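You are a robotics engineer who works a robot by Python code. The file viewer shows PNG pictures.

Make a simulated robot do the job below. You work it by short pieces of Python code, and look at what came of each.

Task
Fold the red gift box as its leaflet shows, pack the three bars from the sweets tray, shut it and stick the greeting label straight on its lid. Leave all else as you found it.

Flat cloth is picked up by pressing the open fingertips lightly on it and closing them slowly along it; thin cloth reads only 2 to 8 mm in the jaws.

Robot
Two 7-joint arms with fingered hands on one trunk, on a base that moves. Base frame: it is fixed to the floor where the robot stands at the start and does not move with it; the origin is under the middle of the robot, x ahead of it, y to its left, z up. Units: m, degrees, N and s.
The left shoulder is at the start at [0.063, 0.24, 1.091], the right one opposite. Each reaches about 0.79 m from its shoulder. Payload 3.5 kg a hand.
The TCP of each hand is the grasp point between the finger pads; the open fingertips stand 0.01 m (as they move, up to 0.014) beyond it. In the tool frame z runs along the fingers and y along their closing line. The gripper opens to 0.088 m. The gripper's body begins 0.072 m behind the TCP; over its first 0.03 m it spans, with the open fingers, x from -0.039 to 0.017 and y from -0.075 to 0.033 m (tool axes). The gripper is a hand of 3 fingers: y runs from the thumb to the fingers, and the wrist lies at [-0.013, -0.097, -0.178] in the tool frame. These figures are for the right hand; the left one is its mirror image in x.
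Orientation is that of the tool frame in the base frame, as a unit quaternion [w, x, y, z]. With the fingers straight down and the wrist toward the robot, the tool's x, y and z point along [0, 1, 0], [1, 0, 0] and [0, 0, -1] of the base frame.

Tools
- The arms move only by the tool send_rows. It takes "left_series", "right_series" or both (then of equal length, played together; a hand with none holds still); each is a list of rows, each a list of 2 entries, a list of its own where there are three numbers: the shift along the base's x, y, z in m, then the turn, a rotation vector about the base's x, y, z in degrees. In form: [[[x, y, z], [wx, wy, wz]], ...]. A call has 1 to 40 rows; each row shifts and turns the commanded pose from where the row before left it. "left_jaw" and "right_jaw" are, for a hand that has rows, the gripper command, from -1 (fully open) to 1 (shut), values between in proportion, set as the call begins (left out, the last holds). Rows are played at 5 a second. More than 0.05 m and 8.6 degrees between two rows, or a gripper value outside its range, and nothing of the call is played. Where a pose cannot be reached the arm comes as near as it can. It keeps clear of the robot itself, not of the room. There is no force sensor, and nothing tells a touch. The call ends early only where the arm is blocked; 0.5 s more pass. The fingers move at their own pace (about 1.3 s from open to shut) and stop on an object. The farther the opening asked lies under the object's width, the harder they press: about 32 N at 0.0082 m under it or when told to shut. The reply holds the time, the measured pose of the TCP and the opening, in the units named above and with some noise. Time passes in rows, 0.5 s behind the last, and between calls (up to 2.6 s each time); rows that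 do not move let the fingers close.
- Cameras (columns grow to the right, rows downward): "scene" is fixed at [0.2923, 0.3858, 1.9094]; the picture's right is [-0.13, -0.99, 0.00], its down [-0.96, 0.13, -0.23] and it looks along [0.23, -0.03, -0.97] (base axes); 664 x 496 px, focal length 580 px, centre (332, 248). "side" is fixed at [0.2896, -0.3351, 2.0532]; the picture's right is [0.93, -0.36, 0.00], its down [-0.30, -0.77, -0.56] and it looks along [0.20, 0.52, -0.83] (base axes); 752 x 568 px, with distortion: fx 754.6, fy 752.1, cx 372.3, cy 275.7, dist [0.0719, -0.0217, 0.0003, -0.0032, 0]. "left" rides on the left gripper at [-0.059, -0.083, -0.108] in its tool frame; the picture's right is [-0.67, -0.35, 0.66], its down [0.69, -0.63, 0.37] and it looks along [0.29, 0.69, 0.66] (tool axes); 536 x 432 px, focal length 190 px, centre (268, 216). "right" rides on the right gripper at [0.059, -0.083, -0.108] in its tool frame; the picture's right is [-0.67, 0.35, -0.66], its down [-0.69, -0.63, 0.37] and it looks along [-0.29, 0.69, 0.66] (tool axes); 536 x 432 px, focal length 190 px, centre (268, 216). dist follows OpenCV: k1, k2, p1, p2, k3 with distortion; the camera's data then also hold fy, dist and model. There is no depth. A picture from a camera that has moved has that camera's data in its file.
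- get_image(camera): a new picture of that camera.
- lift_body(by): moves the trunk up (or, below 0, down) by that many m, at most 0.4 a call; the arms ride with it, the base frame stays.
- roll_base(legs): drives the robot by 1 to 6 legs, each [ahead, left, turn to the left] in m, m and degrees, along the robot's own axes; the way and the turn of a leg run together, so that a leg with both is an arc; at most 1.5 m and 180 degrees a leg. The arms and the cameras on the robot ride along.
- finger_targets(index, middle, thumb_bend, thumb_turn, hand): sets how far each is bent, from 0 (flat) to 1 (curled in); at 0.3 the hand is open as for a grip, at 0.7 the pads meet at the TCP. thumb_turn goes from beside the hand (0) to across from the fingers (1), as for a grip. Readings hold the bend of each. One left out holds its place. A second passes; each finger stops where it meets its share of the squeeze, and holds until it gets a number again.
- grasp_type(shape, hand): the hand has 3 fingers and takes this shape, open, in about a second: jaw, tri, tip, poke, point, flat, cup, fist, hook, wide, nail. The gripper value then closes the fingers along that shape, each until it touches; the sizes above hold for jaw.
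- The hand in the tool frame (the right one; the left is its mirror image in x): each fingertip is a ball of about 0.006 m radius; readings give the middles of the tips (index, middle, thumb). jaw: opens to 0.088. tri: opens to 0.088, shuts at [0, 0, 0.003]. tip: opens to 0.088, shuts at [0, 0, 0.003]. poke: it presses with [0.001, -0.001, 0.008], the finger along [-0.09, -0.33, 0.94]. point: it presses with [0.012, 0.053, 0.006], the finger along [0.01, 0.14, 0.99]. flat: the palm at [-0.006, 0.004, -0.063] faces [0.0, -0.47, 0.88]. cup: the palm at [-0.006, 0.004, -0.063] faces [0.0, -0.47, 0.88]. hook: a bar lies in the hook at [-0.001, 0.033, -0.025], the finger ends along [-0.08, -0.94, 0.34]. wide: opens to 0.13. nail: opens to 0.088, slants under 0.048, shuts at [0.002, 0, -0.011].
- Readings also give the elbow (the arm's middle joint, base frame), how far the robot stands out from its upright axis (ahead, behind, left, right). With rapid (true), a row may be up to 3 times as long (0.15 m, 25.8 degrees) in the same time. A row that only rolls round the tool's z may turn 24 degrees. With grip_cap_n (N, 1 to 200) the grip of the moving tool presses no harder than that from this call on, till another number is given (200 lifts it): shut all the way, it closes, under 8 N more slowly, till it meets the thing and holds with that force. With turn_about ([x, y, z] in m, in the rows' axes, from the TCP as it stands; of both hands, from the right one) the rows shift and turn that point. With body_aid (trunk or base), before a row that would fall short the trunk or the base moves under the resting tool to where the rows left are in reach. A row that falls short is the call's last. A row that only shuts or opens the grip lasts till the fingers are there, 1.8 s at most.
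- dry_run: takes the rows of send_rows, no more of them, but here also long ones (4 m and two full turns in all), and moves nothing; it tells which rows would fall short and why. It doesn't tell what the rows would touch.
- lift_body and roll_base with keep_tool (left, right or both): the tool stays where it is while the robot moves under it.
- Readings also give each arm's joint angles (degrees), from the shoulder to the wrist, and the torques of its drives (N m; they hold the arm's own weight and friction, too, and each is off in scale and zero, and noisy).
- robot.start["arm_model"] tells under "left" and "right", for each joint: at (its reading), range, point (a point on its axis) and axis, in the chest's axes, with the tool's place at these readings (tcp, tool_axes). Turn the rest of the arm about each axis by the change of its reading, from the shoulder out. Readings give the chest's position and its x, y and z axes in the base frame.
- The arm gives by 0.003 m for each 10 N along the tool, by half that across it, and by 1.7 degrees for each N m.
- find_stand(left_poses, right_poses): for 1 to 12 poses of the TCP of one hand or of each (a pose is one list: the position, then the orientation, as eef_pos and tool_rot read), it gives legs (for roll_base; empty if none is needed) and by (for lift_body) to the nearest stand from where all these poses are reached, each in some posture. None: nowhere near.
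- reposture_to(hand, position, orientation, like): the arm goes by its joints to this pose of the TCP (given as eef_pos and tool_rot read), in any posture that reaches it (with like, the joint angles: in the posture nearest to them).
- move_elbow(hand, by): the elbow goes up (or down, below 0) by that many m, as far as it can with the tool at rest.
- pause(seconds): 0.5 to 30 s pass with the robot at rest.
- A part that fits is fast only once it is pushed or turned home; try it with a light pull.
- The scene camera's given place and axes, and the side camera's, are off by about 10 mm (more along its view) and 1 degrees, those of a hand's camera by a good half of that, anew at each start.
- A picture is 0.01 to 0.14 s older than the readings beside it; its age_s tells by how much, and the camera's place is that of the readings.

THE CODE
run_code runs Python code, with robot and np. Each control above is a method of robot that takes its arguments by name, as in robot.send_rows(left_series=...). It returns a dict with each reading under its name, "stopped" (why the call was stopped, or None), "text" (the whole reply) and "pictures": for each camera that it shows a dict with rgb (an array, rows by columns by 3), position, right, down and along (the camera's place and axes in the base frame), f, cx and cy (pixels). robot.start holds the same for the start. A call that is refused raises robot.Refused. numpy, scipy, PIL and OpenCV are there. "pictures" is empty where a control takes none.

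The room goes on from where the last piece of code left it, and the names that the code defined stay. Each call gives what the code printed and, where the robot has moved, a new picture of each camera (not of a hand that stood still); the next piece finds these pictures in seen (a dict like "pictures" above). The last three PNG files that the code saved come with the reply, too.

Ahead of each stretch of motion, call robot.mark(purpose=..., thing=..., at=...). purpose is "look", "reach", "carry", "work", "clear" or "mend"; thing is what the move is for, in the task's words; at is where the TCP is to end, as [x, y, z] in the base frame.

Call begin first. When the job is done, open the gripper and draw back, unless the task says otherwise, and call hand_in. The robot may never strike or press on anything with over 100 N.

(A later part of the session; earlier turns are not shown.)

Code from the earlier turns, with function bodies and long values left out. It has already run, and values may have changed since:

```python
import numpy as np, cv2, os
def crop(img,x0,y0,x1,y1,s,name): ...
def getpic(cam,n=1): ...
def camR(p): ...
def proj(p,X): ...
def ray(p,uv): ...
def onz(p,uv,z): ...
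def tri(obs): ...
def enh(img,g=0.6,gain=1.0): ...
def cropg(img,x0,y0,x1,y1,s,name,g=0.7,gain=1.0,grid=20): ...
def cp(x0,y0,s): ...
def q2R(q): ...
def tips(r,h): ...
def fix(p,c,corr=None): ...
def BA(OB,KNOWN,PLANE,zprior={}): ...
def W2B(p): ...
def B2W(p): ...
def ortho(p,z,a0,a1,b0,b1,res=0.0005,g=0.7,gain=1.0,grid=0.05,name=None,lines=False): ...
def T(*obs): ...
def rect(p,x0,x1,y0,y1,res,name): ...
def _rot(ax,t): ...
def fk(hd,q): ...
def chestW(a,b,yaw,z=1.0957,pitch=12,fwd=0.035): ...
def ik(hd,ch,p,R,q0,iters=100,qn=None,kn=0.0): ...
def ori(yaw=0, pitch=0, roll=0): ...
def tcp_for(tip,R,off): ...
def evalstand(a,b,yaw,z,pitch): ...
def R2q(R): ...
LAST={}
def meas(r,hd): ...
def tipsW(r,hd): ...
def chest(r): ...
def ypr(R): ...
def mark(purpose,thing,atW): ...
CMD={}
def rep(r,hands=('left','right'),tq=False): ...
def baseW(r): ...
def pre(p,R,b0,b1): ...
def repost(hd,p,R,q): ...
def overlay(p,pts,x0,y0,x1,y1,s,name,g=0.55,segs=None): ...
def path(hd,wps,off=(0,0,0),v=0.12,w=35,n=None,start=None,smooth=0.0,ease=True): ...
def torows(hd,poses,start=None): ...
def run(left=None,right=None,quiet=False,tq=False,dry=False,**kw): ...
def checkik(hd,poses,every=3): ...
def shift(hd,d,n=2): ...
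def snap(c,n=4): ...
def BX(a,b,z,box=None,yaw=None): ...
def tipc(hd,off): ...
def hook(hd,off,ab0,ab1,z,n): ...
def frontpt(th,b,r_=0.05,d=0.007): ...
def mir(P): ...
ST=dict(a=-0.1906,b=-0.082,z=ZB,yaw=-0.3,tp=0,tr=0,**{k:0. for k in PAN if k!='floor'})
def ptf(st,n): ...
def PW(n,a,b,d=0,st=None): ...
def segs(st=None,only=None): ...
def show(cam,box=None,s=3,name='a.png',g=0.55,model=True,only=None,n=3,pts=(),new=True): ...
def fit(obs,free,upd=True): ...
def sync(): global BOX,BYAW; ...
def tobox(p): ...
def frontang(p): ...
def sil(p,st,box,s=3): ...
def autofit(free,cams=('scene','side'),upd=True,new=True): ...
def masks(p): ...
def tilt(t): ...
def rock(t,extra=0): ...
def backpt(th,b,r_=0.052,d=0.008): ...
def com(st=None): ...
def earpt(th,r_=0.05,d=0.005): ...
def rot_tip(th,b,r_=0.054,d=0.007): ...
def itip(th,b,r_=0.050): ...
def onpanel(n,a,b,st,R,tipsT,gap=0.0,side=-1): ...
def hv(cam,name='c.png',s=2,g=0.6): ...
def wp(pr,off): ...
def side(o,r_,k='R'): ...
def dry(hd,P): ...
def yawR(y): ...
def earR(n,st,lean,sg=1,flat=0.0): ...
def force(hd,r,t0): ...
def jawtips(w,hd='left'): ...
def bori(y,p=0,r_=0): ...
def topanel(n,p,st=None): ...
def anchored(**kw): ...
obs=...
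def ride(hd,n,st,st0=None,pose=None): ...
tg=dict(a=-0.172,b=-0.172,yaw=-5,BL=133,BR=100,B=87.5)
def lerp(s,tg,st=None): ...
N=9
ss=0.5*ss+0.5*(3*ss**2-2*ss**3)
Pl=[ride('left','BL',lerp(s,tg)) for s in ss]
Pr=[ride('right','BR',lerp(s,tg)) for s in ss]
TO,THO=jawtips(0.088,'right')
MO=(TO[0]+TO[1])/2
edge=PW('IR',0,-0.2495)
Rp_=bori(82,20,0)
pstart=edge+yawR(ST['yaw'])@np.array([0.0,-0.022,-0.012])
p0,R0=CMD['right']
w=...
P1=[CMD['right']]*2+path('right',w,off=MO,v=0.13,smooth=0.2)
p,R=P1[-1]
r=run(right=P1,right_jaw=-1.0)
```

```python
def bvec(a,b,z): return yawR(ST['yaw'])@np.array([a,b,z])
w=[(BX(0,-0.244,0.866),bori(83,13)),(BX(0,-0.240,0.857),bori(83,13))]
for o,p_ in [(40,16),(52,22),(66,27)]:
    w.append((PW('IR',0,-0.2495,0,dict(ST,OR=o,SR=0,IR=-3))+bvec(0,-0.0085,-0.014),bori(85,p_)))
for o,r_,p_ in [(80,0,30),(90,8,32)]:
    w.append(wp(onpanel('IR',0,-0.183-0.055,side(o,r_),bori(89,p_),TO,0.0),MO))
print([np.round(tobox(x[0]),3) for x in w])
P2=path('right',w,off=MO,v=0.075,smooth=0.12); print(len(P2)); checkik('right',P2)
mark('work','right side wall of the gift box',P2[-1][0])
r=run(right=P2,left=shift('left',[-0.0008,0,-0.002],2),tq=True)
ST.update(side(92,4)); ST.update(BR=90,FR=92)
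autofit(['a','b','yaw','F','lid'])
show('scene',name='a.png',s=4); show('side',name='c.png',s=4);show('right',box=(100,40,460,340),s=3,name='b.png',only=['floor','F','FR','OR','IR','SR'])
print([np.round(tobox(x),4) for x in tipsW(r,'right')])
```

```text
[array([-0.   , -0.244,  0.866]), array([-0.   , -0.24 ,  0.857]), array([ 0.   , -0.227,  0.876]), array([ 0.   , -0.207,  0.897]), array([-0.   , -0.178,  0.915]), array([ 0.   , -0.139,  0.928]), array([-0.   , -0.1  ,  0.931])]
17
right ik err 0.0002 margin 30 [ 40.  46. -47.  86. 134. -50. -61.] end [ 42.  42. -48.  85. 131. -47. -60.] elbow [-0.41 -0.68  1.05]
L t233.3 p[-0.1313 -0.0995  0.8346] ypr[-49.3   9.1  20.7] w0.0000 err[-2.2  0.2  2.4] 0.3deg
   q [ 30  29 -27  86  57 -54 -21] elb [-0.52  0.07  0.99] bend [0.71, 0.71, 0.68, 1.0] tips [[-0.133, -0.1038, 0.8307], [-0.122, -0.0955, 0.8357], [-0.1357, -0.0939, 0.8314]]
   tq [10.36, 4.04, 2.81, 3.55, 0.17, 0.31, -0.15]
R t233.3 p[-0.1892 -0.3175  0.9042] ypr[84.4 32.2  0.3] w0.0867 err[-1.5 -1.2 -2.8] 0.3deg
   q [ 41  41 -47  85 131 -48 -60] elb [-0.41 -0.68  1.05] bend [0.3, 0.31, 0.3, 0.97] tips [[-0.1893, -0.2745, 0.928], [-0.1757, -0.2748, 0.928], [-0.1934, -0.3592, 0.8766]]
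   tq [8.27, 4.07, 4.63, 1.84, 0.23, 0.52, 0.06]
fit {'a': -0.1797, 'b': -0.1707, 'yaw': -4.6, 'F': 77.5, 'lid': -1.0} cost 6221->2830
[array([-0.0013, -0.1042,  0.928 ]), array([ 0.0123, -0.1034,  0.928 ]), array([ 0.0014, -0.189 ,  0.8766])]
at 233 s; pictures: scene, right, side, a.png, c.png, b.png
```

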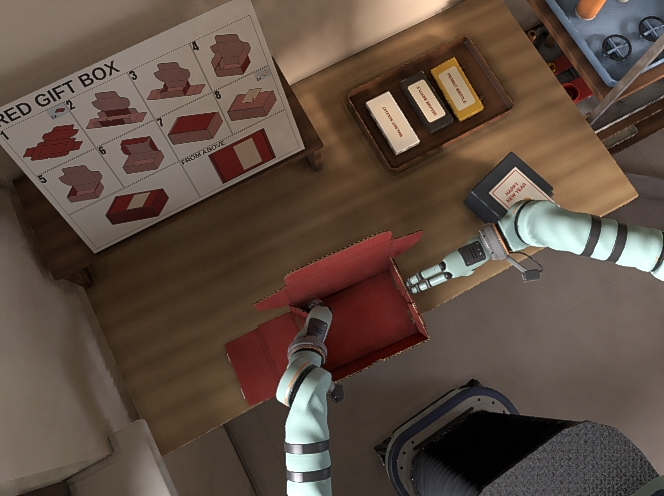

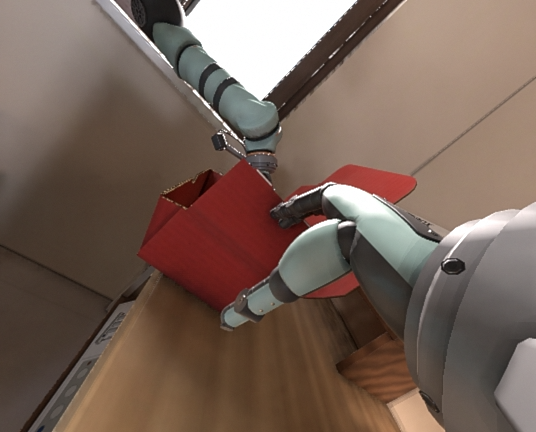

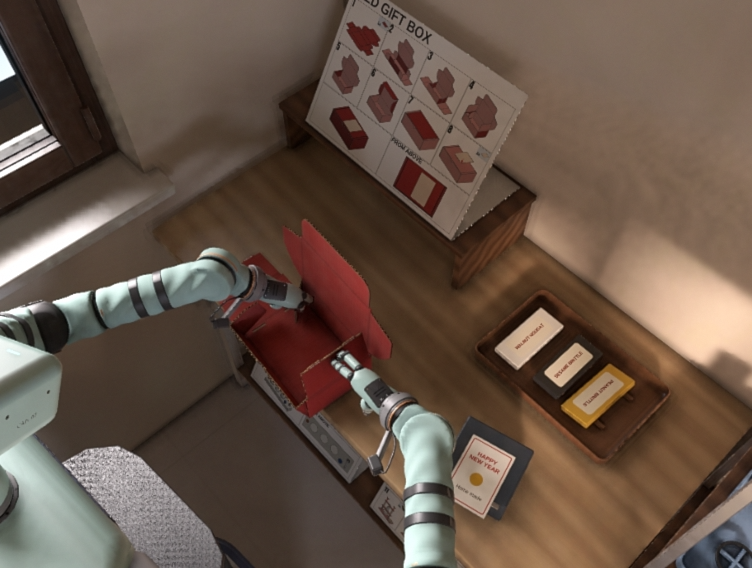

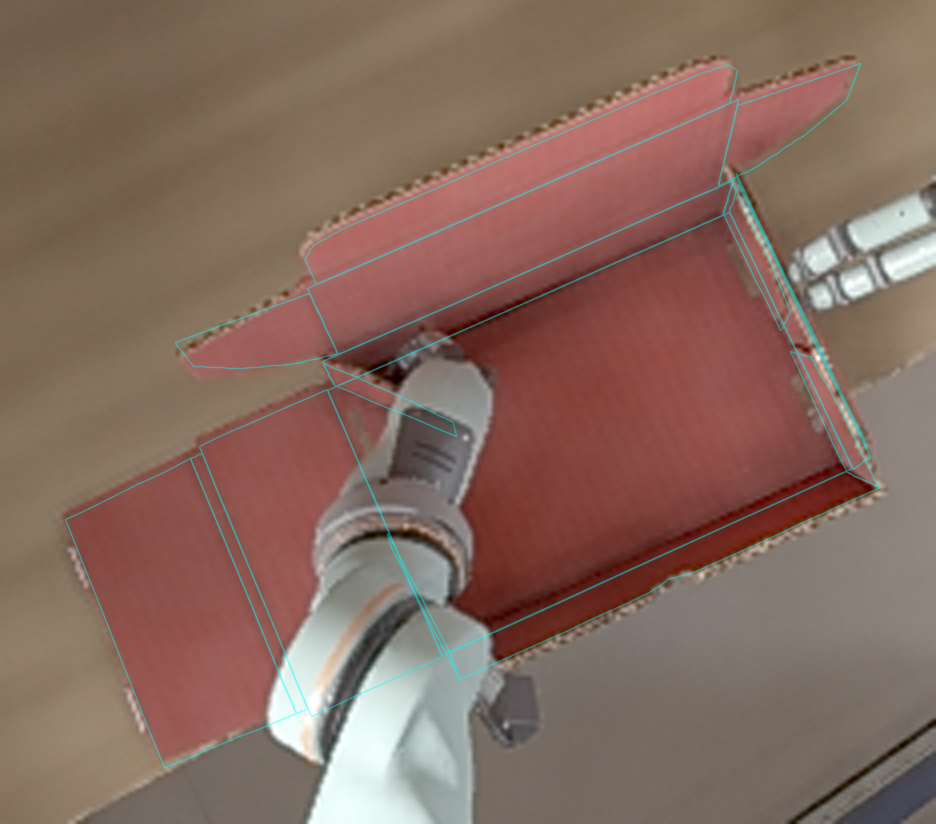

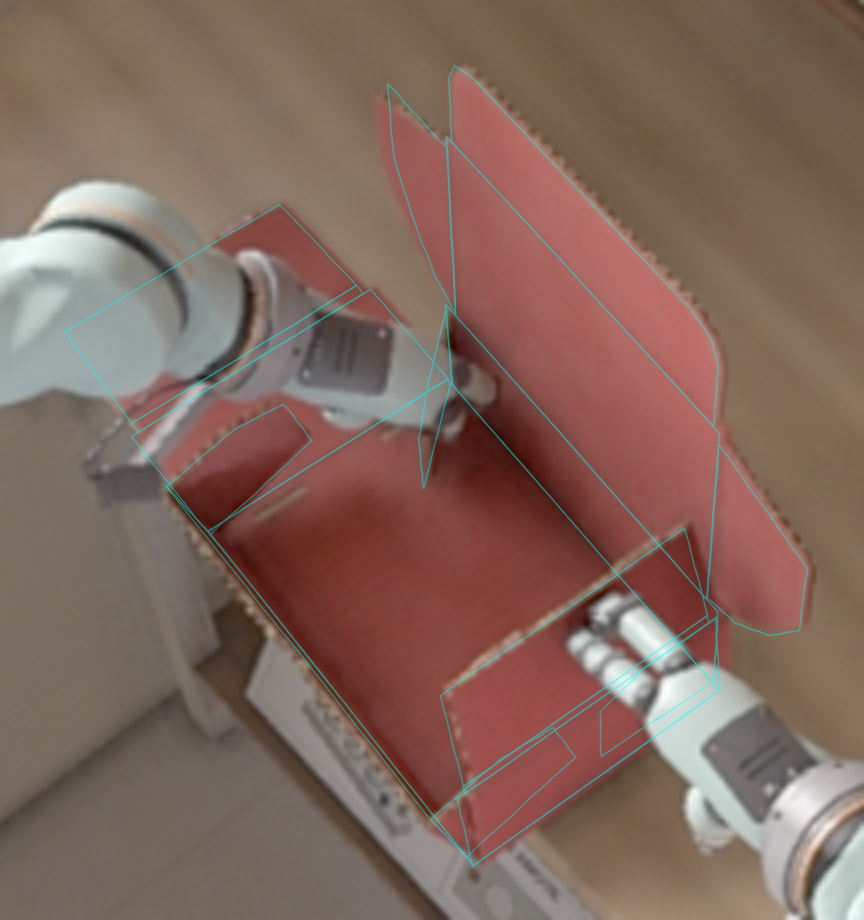

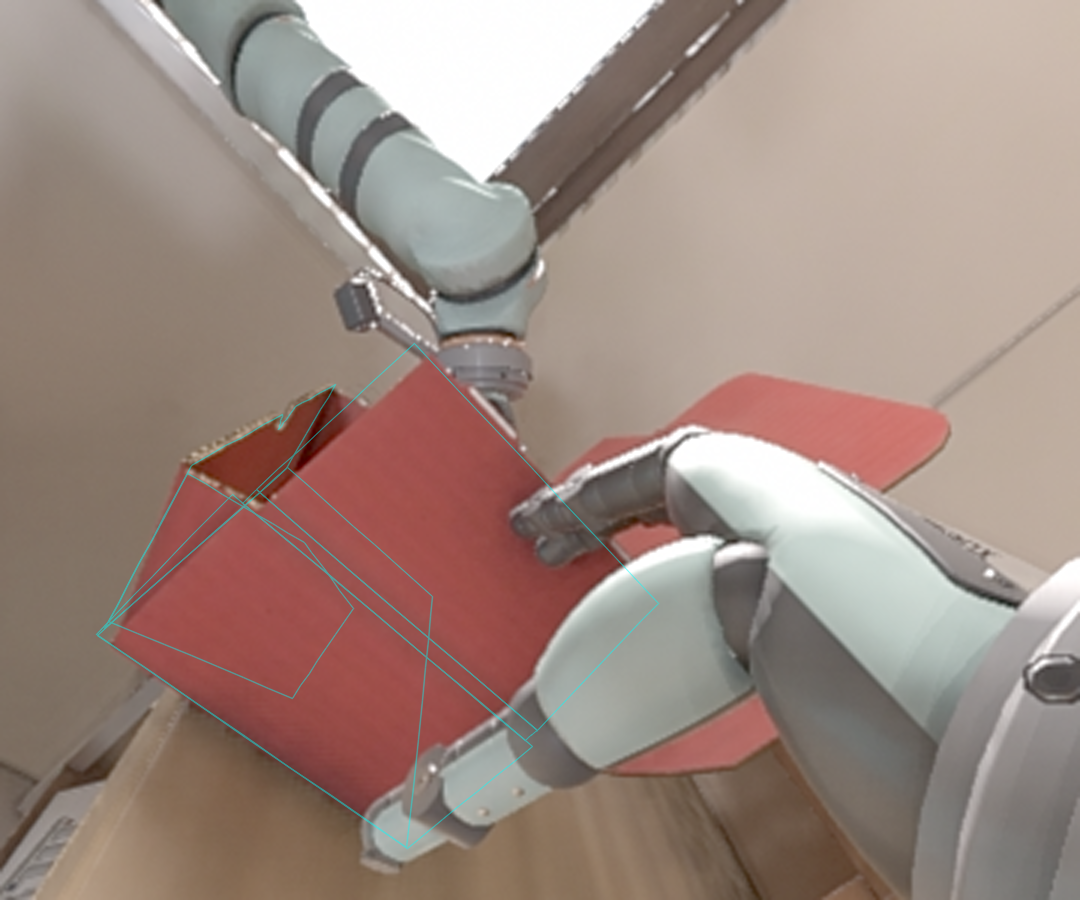

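```python
ST.update(a=-0.175); sync()
obs=[('right',(113,640),'OR',-0.07,-0.109),('right',(250,507),'OR',-0.07,-0.177),('right',(428,357),'IR',-0.0633,-0.2495),('side',(443,692),'IR',-0.0633,-0.2495),('side',(692,522),'IR',0.0633,-0.2495),('side',(478,863),'OR',-0.07,-0.109),('right',(187,465),'F',-0.137,-0.105),('scene',(882,490),'F',-0.137,-0.105),('scene',(65,517),'IL',0.0633,0.2495),('scene',(163,765),'IL',-0.0633,0.2495)]
fit(obs,['a','b','yaw','OR','IR','F']); sync()
print(r['right_fingertips'],[np.round(topanel('IR',x),4) for x in tipsW(r,'right')])
show('right',box=(130,130,290,290),s=6,name='b.png',model=False)
show('left',box=(100,0,536,400),s=2,name='c.png',only=['B','floor','F','FL','BL','BR','FR','OR'])
```

```text
{'a': -0.1755, 'b': -0.1699, 'yaw': -4.0, 'OR': 92.7, 'IR': 2.1, 'F': 72.2} res [-0.8  1.  -1.  -1.  -0.6 -0.6  1.8 -1.  -0.  -0.6  0.7 -1.2 -0.4  0.4
 -0.7 -0.2 -1.1  0.2 -0.4 -0.2]
[[0.0044, 0.0489, 0.0027], [-0.0092, 0.0498, 0.0031], [0.0, -0.0502, 0.0011]] [array([-0.0065, -0.2345, -0.008 ]), array([ 0.0071, -0.2346, -0.0074]), array([-0.0047, -0.1707, -0.0841])]
at 233 s; pictures: b.png, c.png
```

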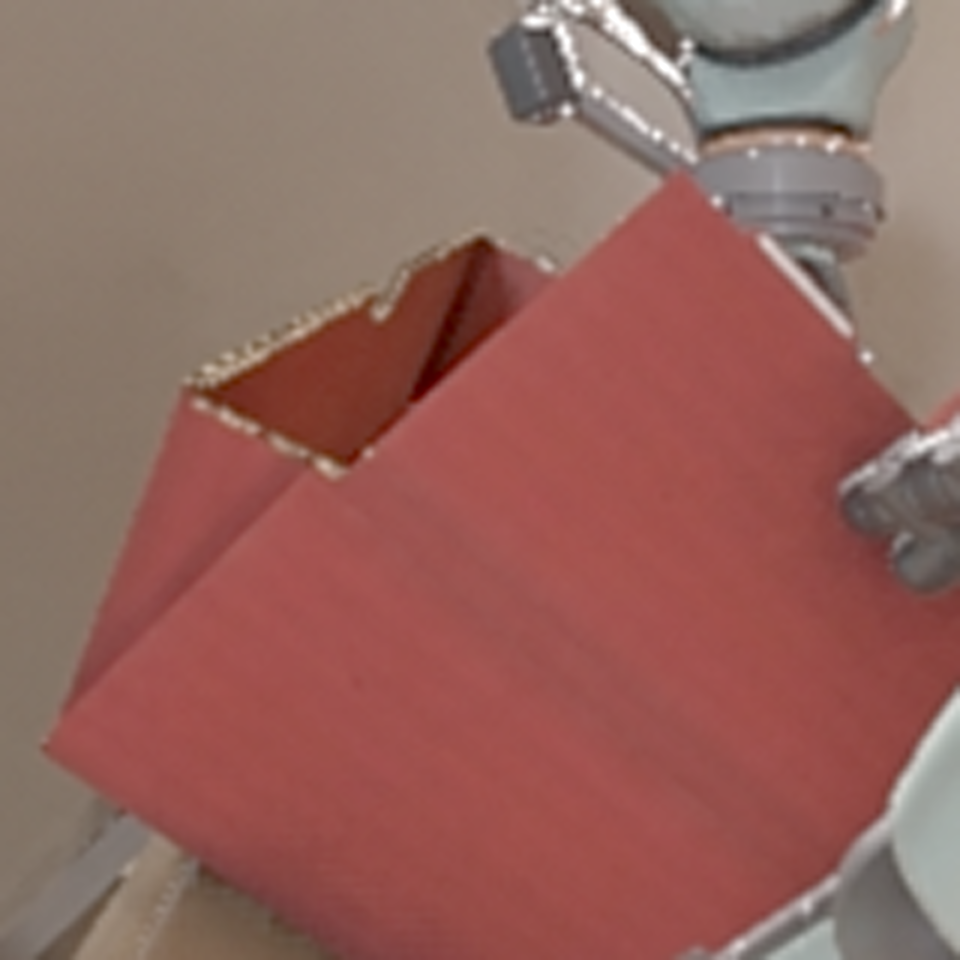

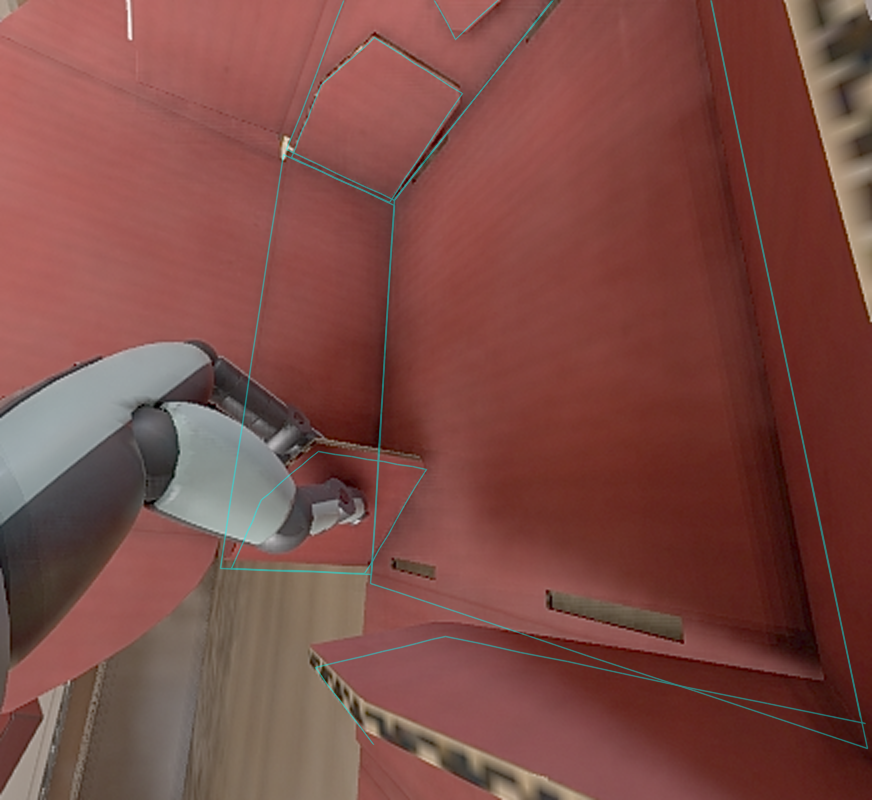

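```python
def pinchI(o,r_,lead=0,x=0.044,k='R'):
    st=dict(ST,**side(o,r_,k)); sg=-1 if k=='R' else 1
    return PW('I'+k,0,sg*(0.183+x),-0.001,st),bori(-sg*90,90-(o+2*r_)-lead)
p0,R0=CMD['right']
pp=pinchI(62,1); print(np.round(tobox(pp[0]),3))
P1=path('right',[(p0+bvec(0,-0.016,0.012),None),(p0+bvec(0,-0.026,0.030),bori(90,30)),(pp[0]+[0,0,0.002],pp[1])],v=0.06,smooth=0.1)
P2=path('right',[pinchI(55,12,5),pinchI(47,25,8),pinchI(41,38,8),pinchI(36,50,8)],start=P1[-1],v=0.04,w=30,smooth=0.2)
print(len(P1),len(P2),[np.round(tobox(p),3) for p,R in P2[::3]],ypr(P2[-1][1])); checkik('right',P1+P2); dry('right',P1+P2)
```

```text
[ 0.    -0.164  0.906]
8 17 [array([ 0.   , -0.163,  0.908]), array([ 0.   , -0.161,  0.907]), array([ 0.   , -0.156,  0.903]), array([-0.   , -0.149,  0.898]), array([-0.   , -0.141,  0.89 ]), array([-0.   , -0.135,  0.881])] [ 86. -54.  -0.]
right ik err 0.0002 margin 28 [  87.    5.  -96.   42.  122. -100.    5.] end [  87.    5.  -96.   42.  122. -100.    5.] elbow [-0.33 -0.43  1.17]
every row is in reach
right fingertips at the last pose, as now bent (base frame): [[0.44, 0.231, 0.836], [0.453, 0.234, 0.835], [0.461, 0.177, 0.916]]
at 233 s; pictures: scene, side
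```

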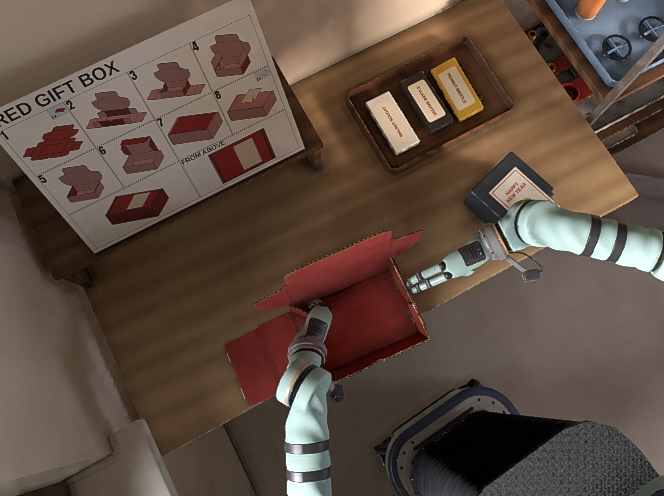

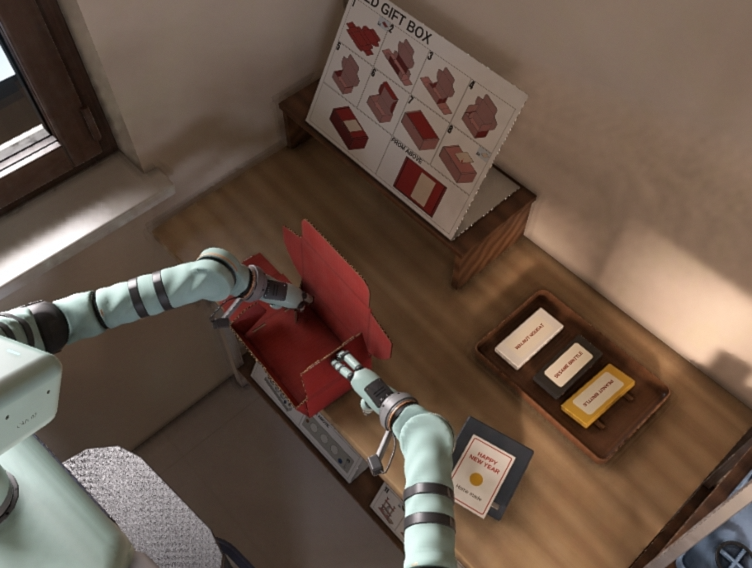

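```python
mark('reach','right inner wall of the gift box',P1[-1][0])
r=run(right=P1)
ST.update(side(48,0)); ST.update(BR=82,FR=76)
autofit(['OR'])
show('side',name='c.png',s=4);show('right',box=(100,100,460,400),s=3,name='b.png',only=['floor','F','FR','OR','IR','SR'])
```

```text
R t235.3 p[-0.1867 -0.3321  0.9063] ypr[85.9 26.  -0.2] w0.0864 err[ 0.2  1.3 -2.2] 0.2deg
   q [ 45  45 -51  86 129 -49 -55] elb [-0.4  -0.69  1.07] bend [0.3, 0.3, 0.3, 0.97] tips [[-0.189, -0.2862, 0.9268], [-0.1744, -0.2864, 0.9251], [-0.1898, -0.3766, 0.8833]]
fit {'OR': 49.0} cost 3440->3413
at 235 s; pictures: scene, right, side, c.png, b.png
```

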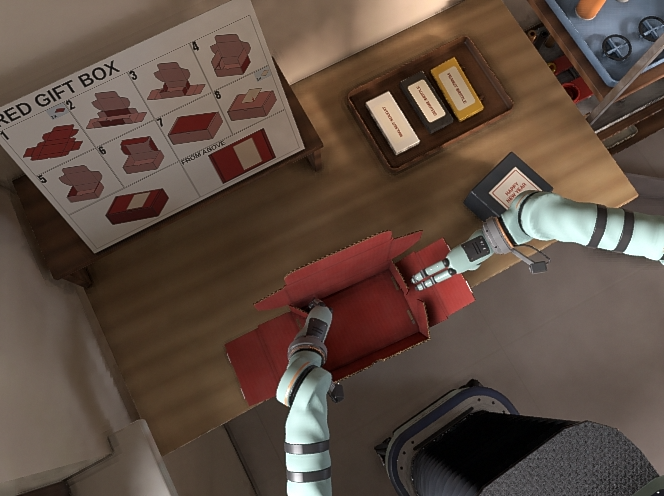

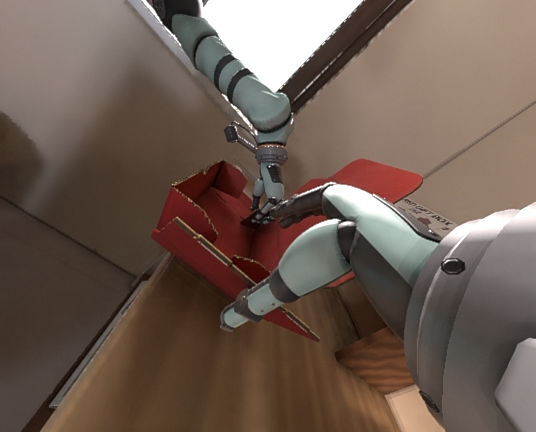

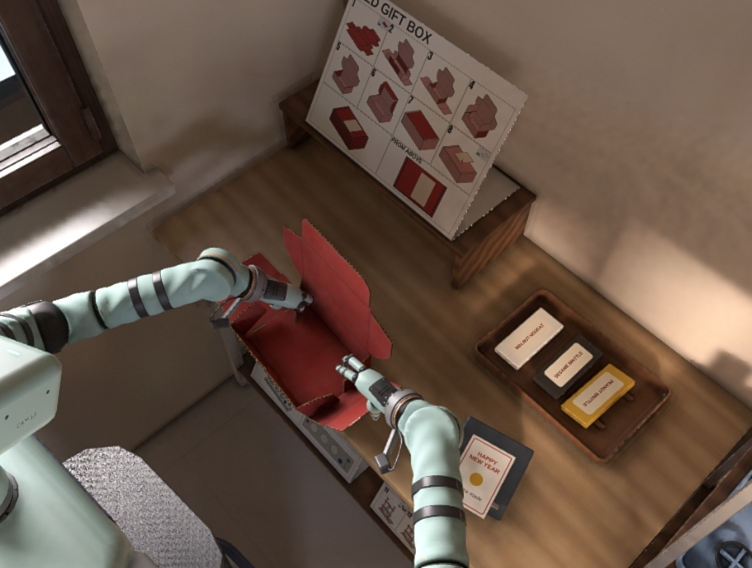

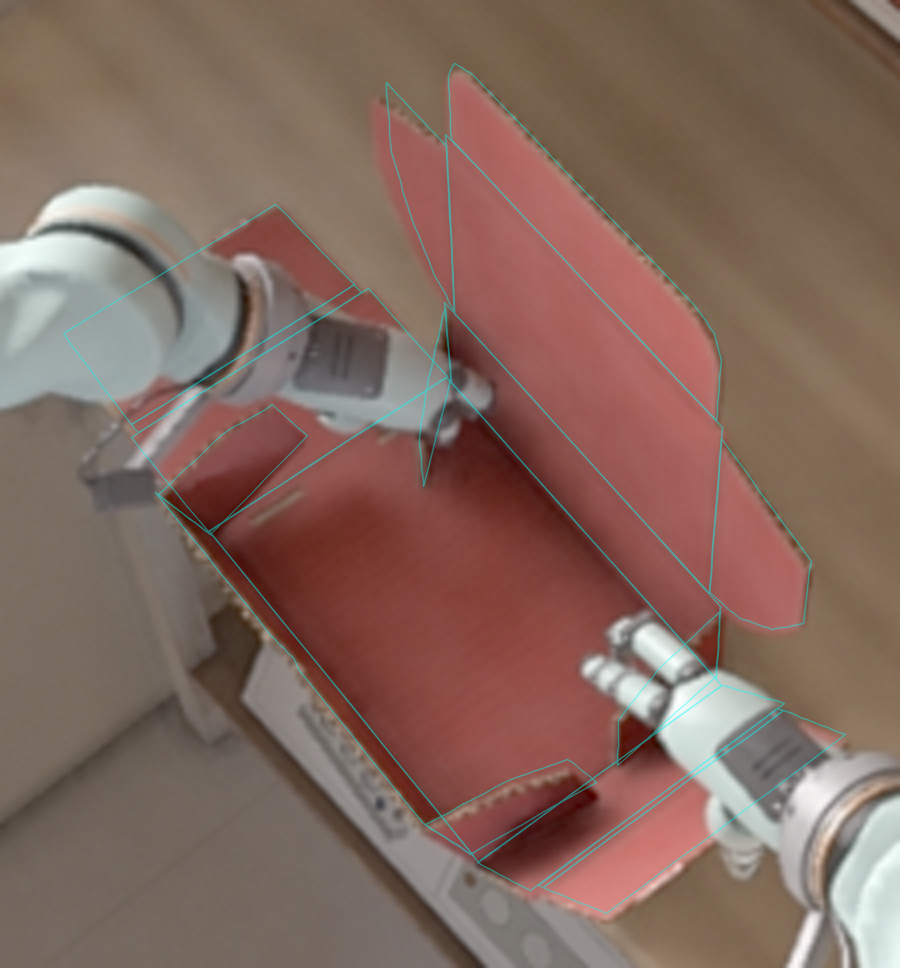

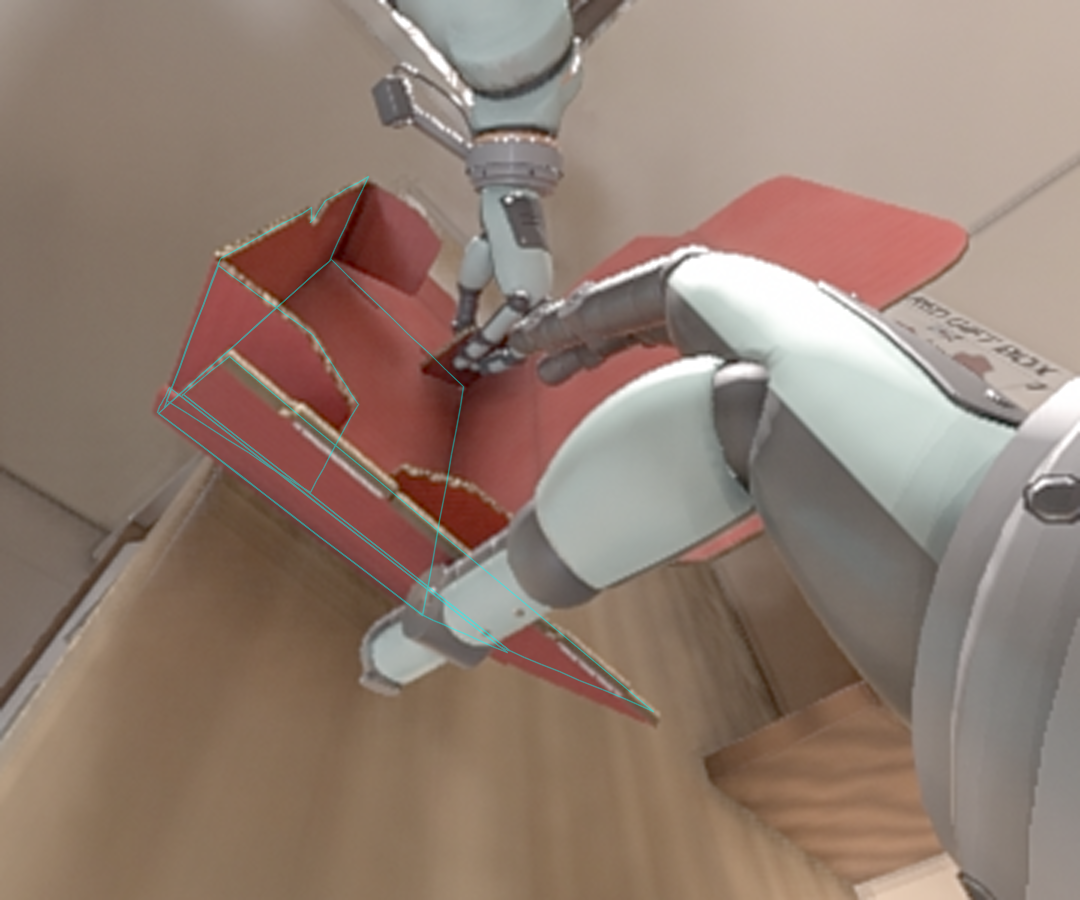

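```python
mark('work','right inner wall of the gift box',P2[-1][0])
r=run(right=[CMD['right']]*2,right_jaw=1.0,tq=True); t1=np.array(r['right_joint torques'])
r=run(right=P2[:9],tq=True)
ST.update(side(48,22))
autofit(['a','b','yaw','OR','SR','IR'])
show('side',name='c.png',s=4);show('right',box=(60,100,420,400),s=3,name='b.png',only=['floor','F','FR','OR','IR','SR'])
print(r['right_fingertips'],force('right',r,t1))
```

```text
R t239.0 p[-0.1871 -0.3312  0.9047] ypr[85.9 26.  -0.2] w0.0000 err[-0.2  2.2 -3.8] 0.2deg
   q [ 45  45 -51  86 129 -49 -55] elb [-0.4  -0.69  1.07] bend [0.71, 0.72, 0.67, 1.0] tips [[-0.1917, -0.3283, 0.9025], [-0.1769, -0.3295, 0.9048], [-0.1872, -0.3368, 0.9]]
   tq [8.06, 4.7, 5.14, 1.44, 0.25, 0.34, 0.01]
R t241.2 p[-0.1858 -0.3194  0.8984] ypr[ 85.7 -16.7  -0.3] w0.0000 err[ 0.2  1.9 -1.8] 0.5deg
   q [ 77  38 -82  83 108 -66  -5] elb [-0.32 -0.6   1.18] bend [0.71, 0.72, 0.67, 1.0] tips [[-0.1901, -0.3198, 0.8955], [-0.1744, -0.3185, 0.8974], [-0.1861, -0.3267, 0.8987]]
   tq [9.24, 4.09, 4.31, 0.29, -0.08, 0.13, 0.07]
fit {'a': -0.1755, 'b': -0.1719, 'yaw': -3.7, 'OR': 47.0, 'SR': 30.5, 'IR': 22.5} cost 3093->2790
[[0.0043, 0.0001, 0.003], [-0.0113, 0.0019, 0.0005], [-0.0003, -0.0071, 0.0018]] [ 3.7  2.2 -2.4]
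at 241 s; pictures: scene, right, side, c.png, b.png
```

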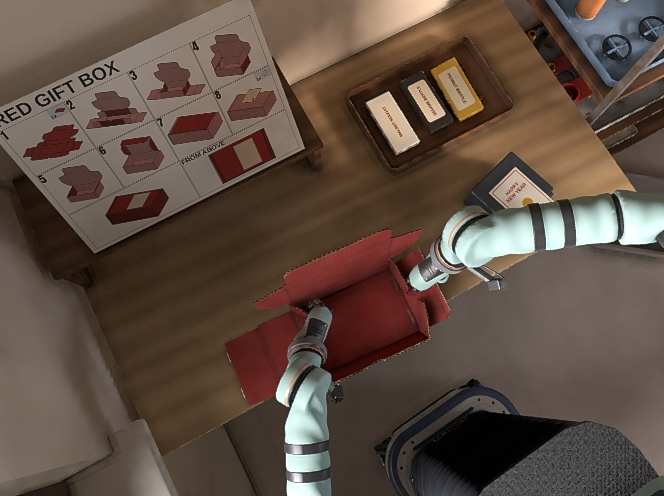

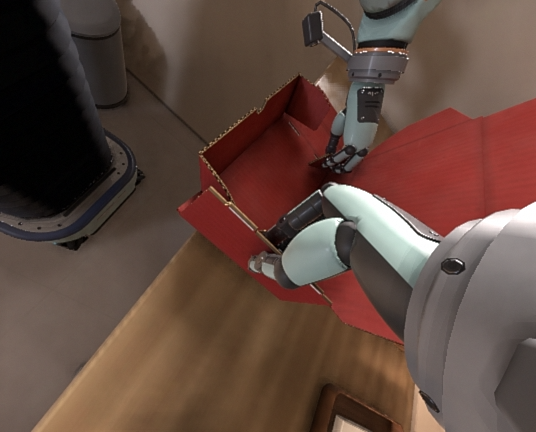

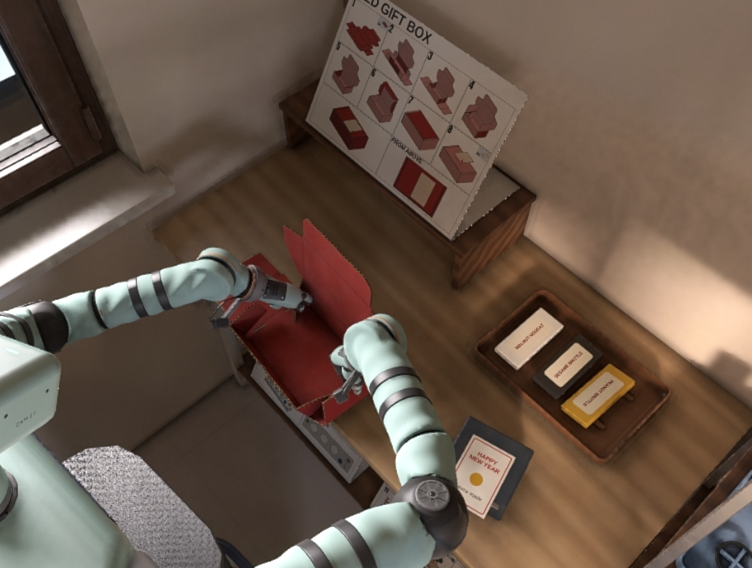

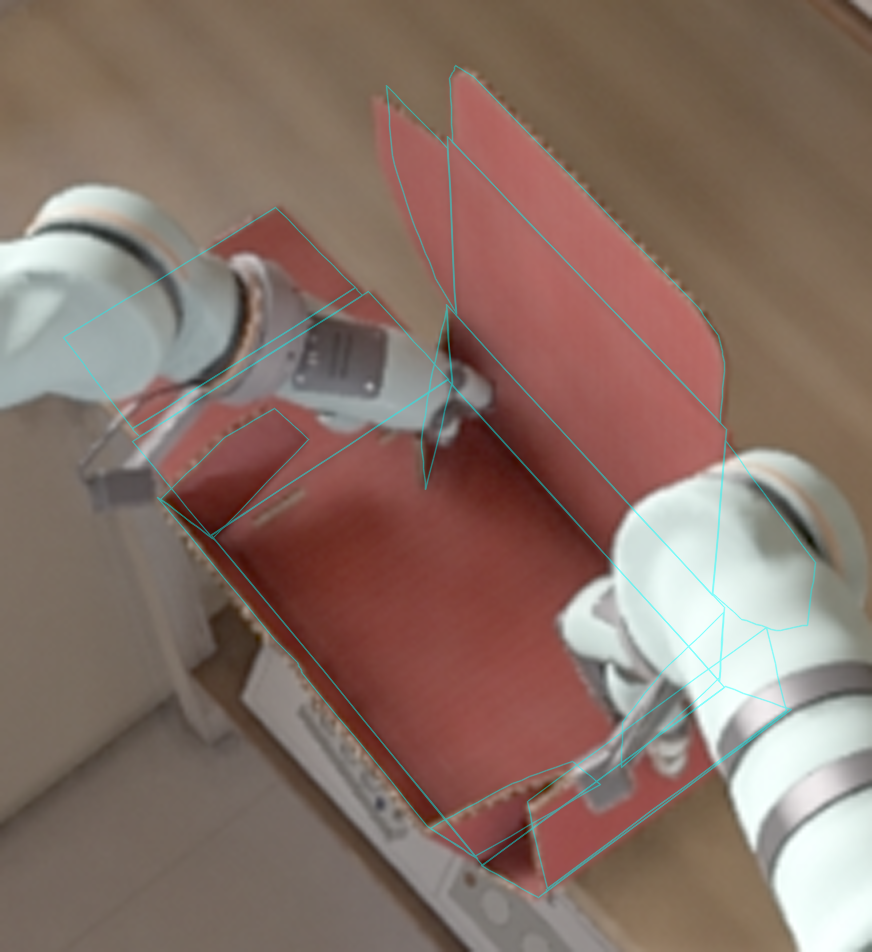

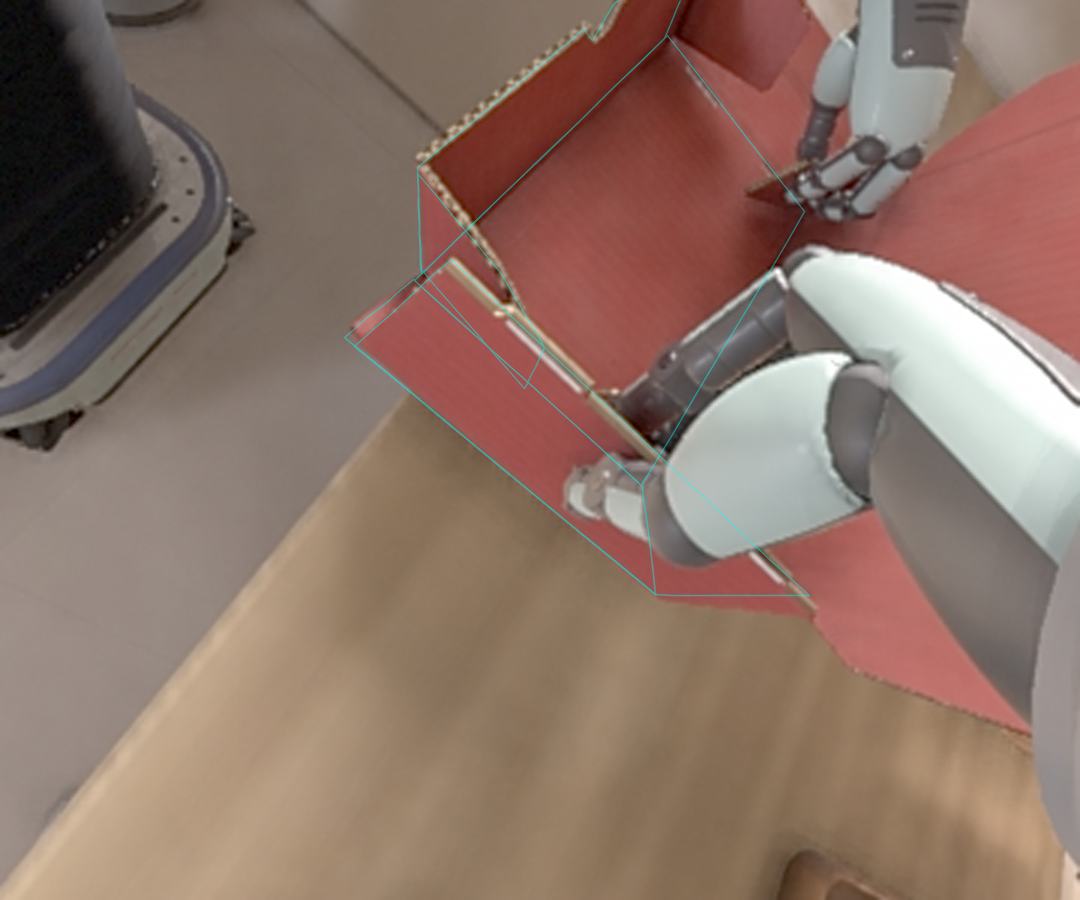

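```python
P3=path('right',[pinchI(41,37,7),pinchI(35,47,7),pinchI(31,55,7)],v=0.04,w=32,smooth=0.2); checkik('right',P3)
r=run(right=P3,tq=True)
ST.update(side(32,54))
autofit(['a','b','yaw'])
show('side',name='c.png',s=4);show('left',box=(200,0,400,120),s=5,name='a.png',only=['floor','F','FR','OR','IR','SR','BR']); show('right',box=(0,60,420,432),s=2,name='b.png',only=['floor','F','FR','OR','IR','SR'])
print(r['right_fingertips'],force('right',r,t1))
```

```text
right ik err 0.0001 margin 23 [  85.    0.  -98.   34.  122. -103.    3.] end [  85.    0.  -98.   34.  122. -103.    3.] elbow [-0.34 -0.41  1.15]
R t243.5 p[-0.1843 -0.3021  0.8719] ypr[ 86.5 -57.6   0. ] w0.0000 err[-0.1  3.7  0.4] 0.5deg
   q [  85    0  -97   34  121 -103    3] elb [-0.34 -0.41  1.16] bend [0.72, 0.72, 0.67, 1.0] tips [[-0.1892, -0.3036, 0.8713], [-0.1743, -0.3037, 0.8722], [-0.1842, -0.3088, 0.8791]]
   tq [6.65, 4.45, 0.45, -1.64, -0.98, 0.89, 0.09]
fit {'a': -0.178, 'b': -0.1697, 'yaw': -4.9} cost 4208->3968
[[0.0048, -0.0005, 0.0019], [-0.01, -0.0008, 0.0007], [-0.0005, -0.0097, 0.0018]] [ 11.6   1.3 -12.5]
at 244 s; pictures: scene, right, side, c.png, a.png, b.png
```

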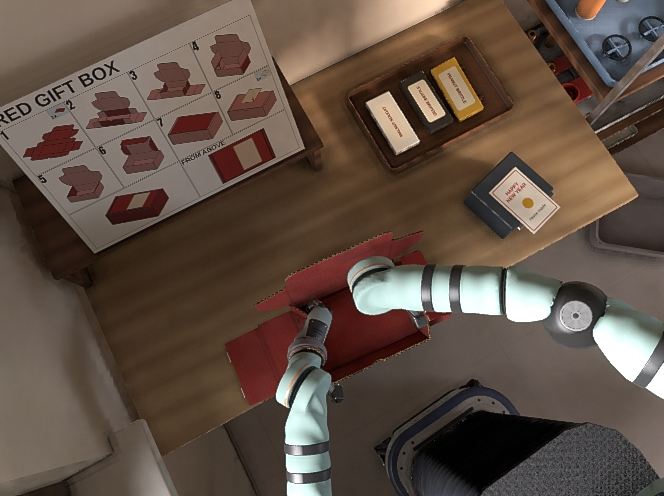

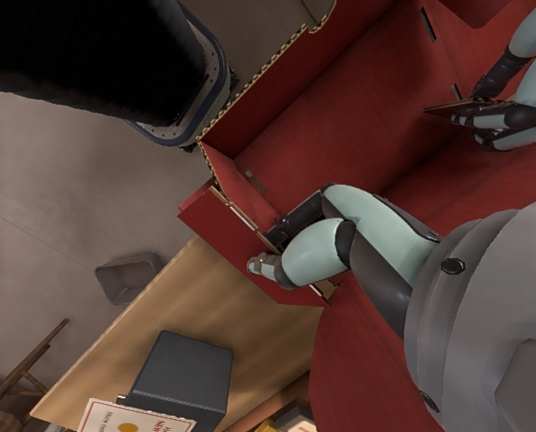

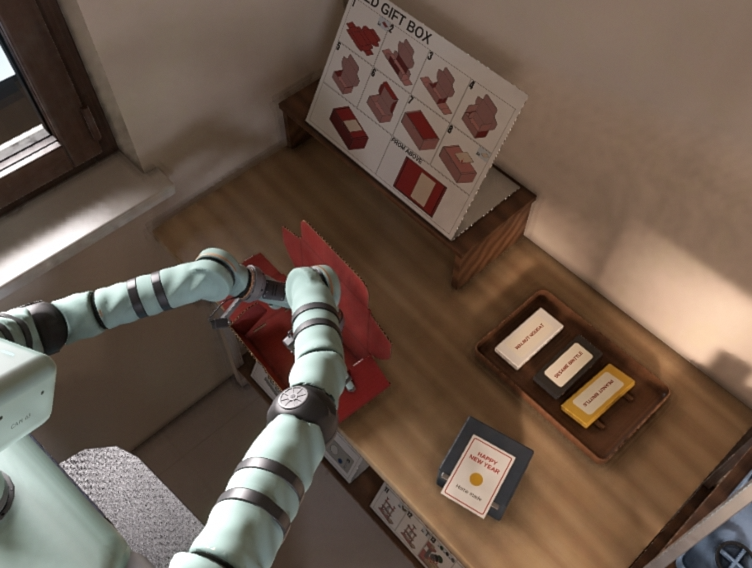

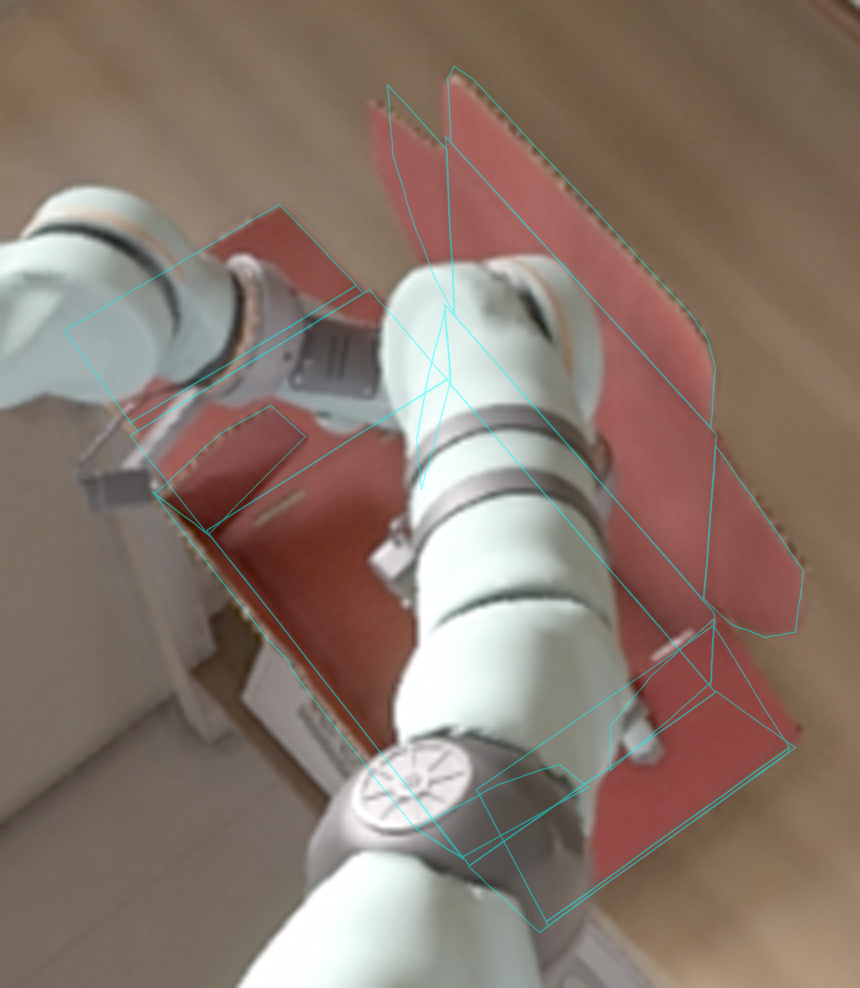

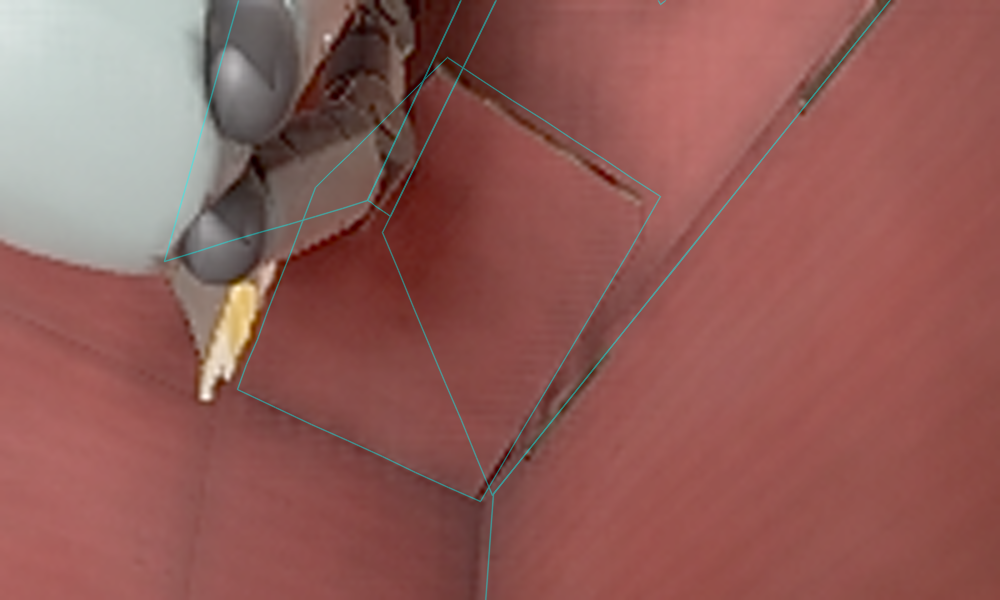

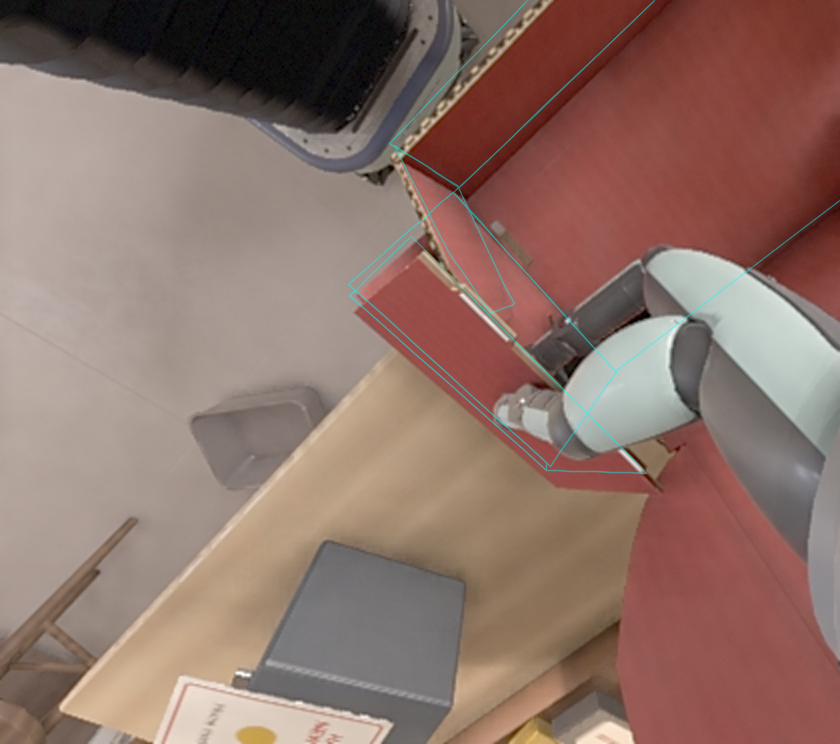

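```python
ST.update(a=-0.1758,b=-0.1705,yaw=-4.2); sync()
P4=path('right',[pinchI(38,44,4),pinchI(47,28,0)],v=0.05,w=38,smooth=0.2)
mark('work','right inner wall of the gift box',P4[-1][0])
r=run(right=P4,quiet=True)
r=robot.finger_targets(index=0,middle=0,thumb_bend=0.52,hand='right'); rep(r,['right'])
ST.update(side(47,27))
autofit(['a','b','yaw','OR','SR','IR'])
show('side',name='c.png',s=4); show('right',box=(60,100,420,400),s=3,name='b.png',only=['floor','F','FR','OR','IR','SR'])
print(r['right_fingertips'],[np.round(tobox(x),4) for x in tipsW(r,'right')])
```

```text
R t247.0 p[-0.1856 -0.3168  0.8976] ypr[ 85.6 -13.   -0.3] w0.0585 err[ 1.1  1.3 -3. ] 0.3deg
   q [ 75  39 -80  84 107 -62  -7] elb [-0.32 -0.61  1.17] bend [0.33, 0.14, 0.48, 1.0] tips [[-0.1888, -0.2725, 0.8843], [-0.1703, -0.2469, 0.8825], [-0.1789, -0.3429, 0.9008]]
fit {'a': -0.1753, 'b': -0.1725, 'yaw': -4.0, 'OR': 42.5, 'SR': 23.5, 'IR': 29.0} cost 3448->2985
[[0.0067, 0.0458, 0.003], [-0.0098, 0.0724, -0.0012], [-0.0087, -0.0256, 0.0027]] [array([-0.0064, -0.1007,  0.8843]), array([ 0.0102, -0.0739,  0.8825]), array([ 0.0085, -0.1703,  0.9008])]
at 247 s; pictures: scene, right, side, c.png, b.png
```

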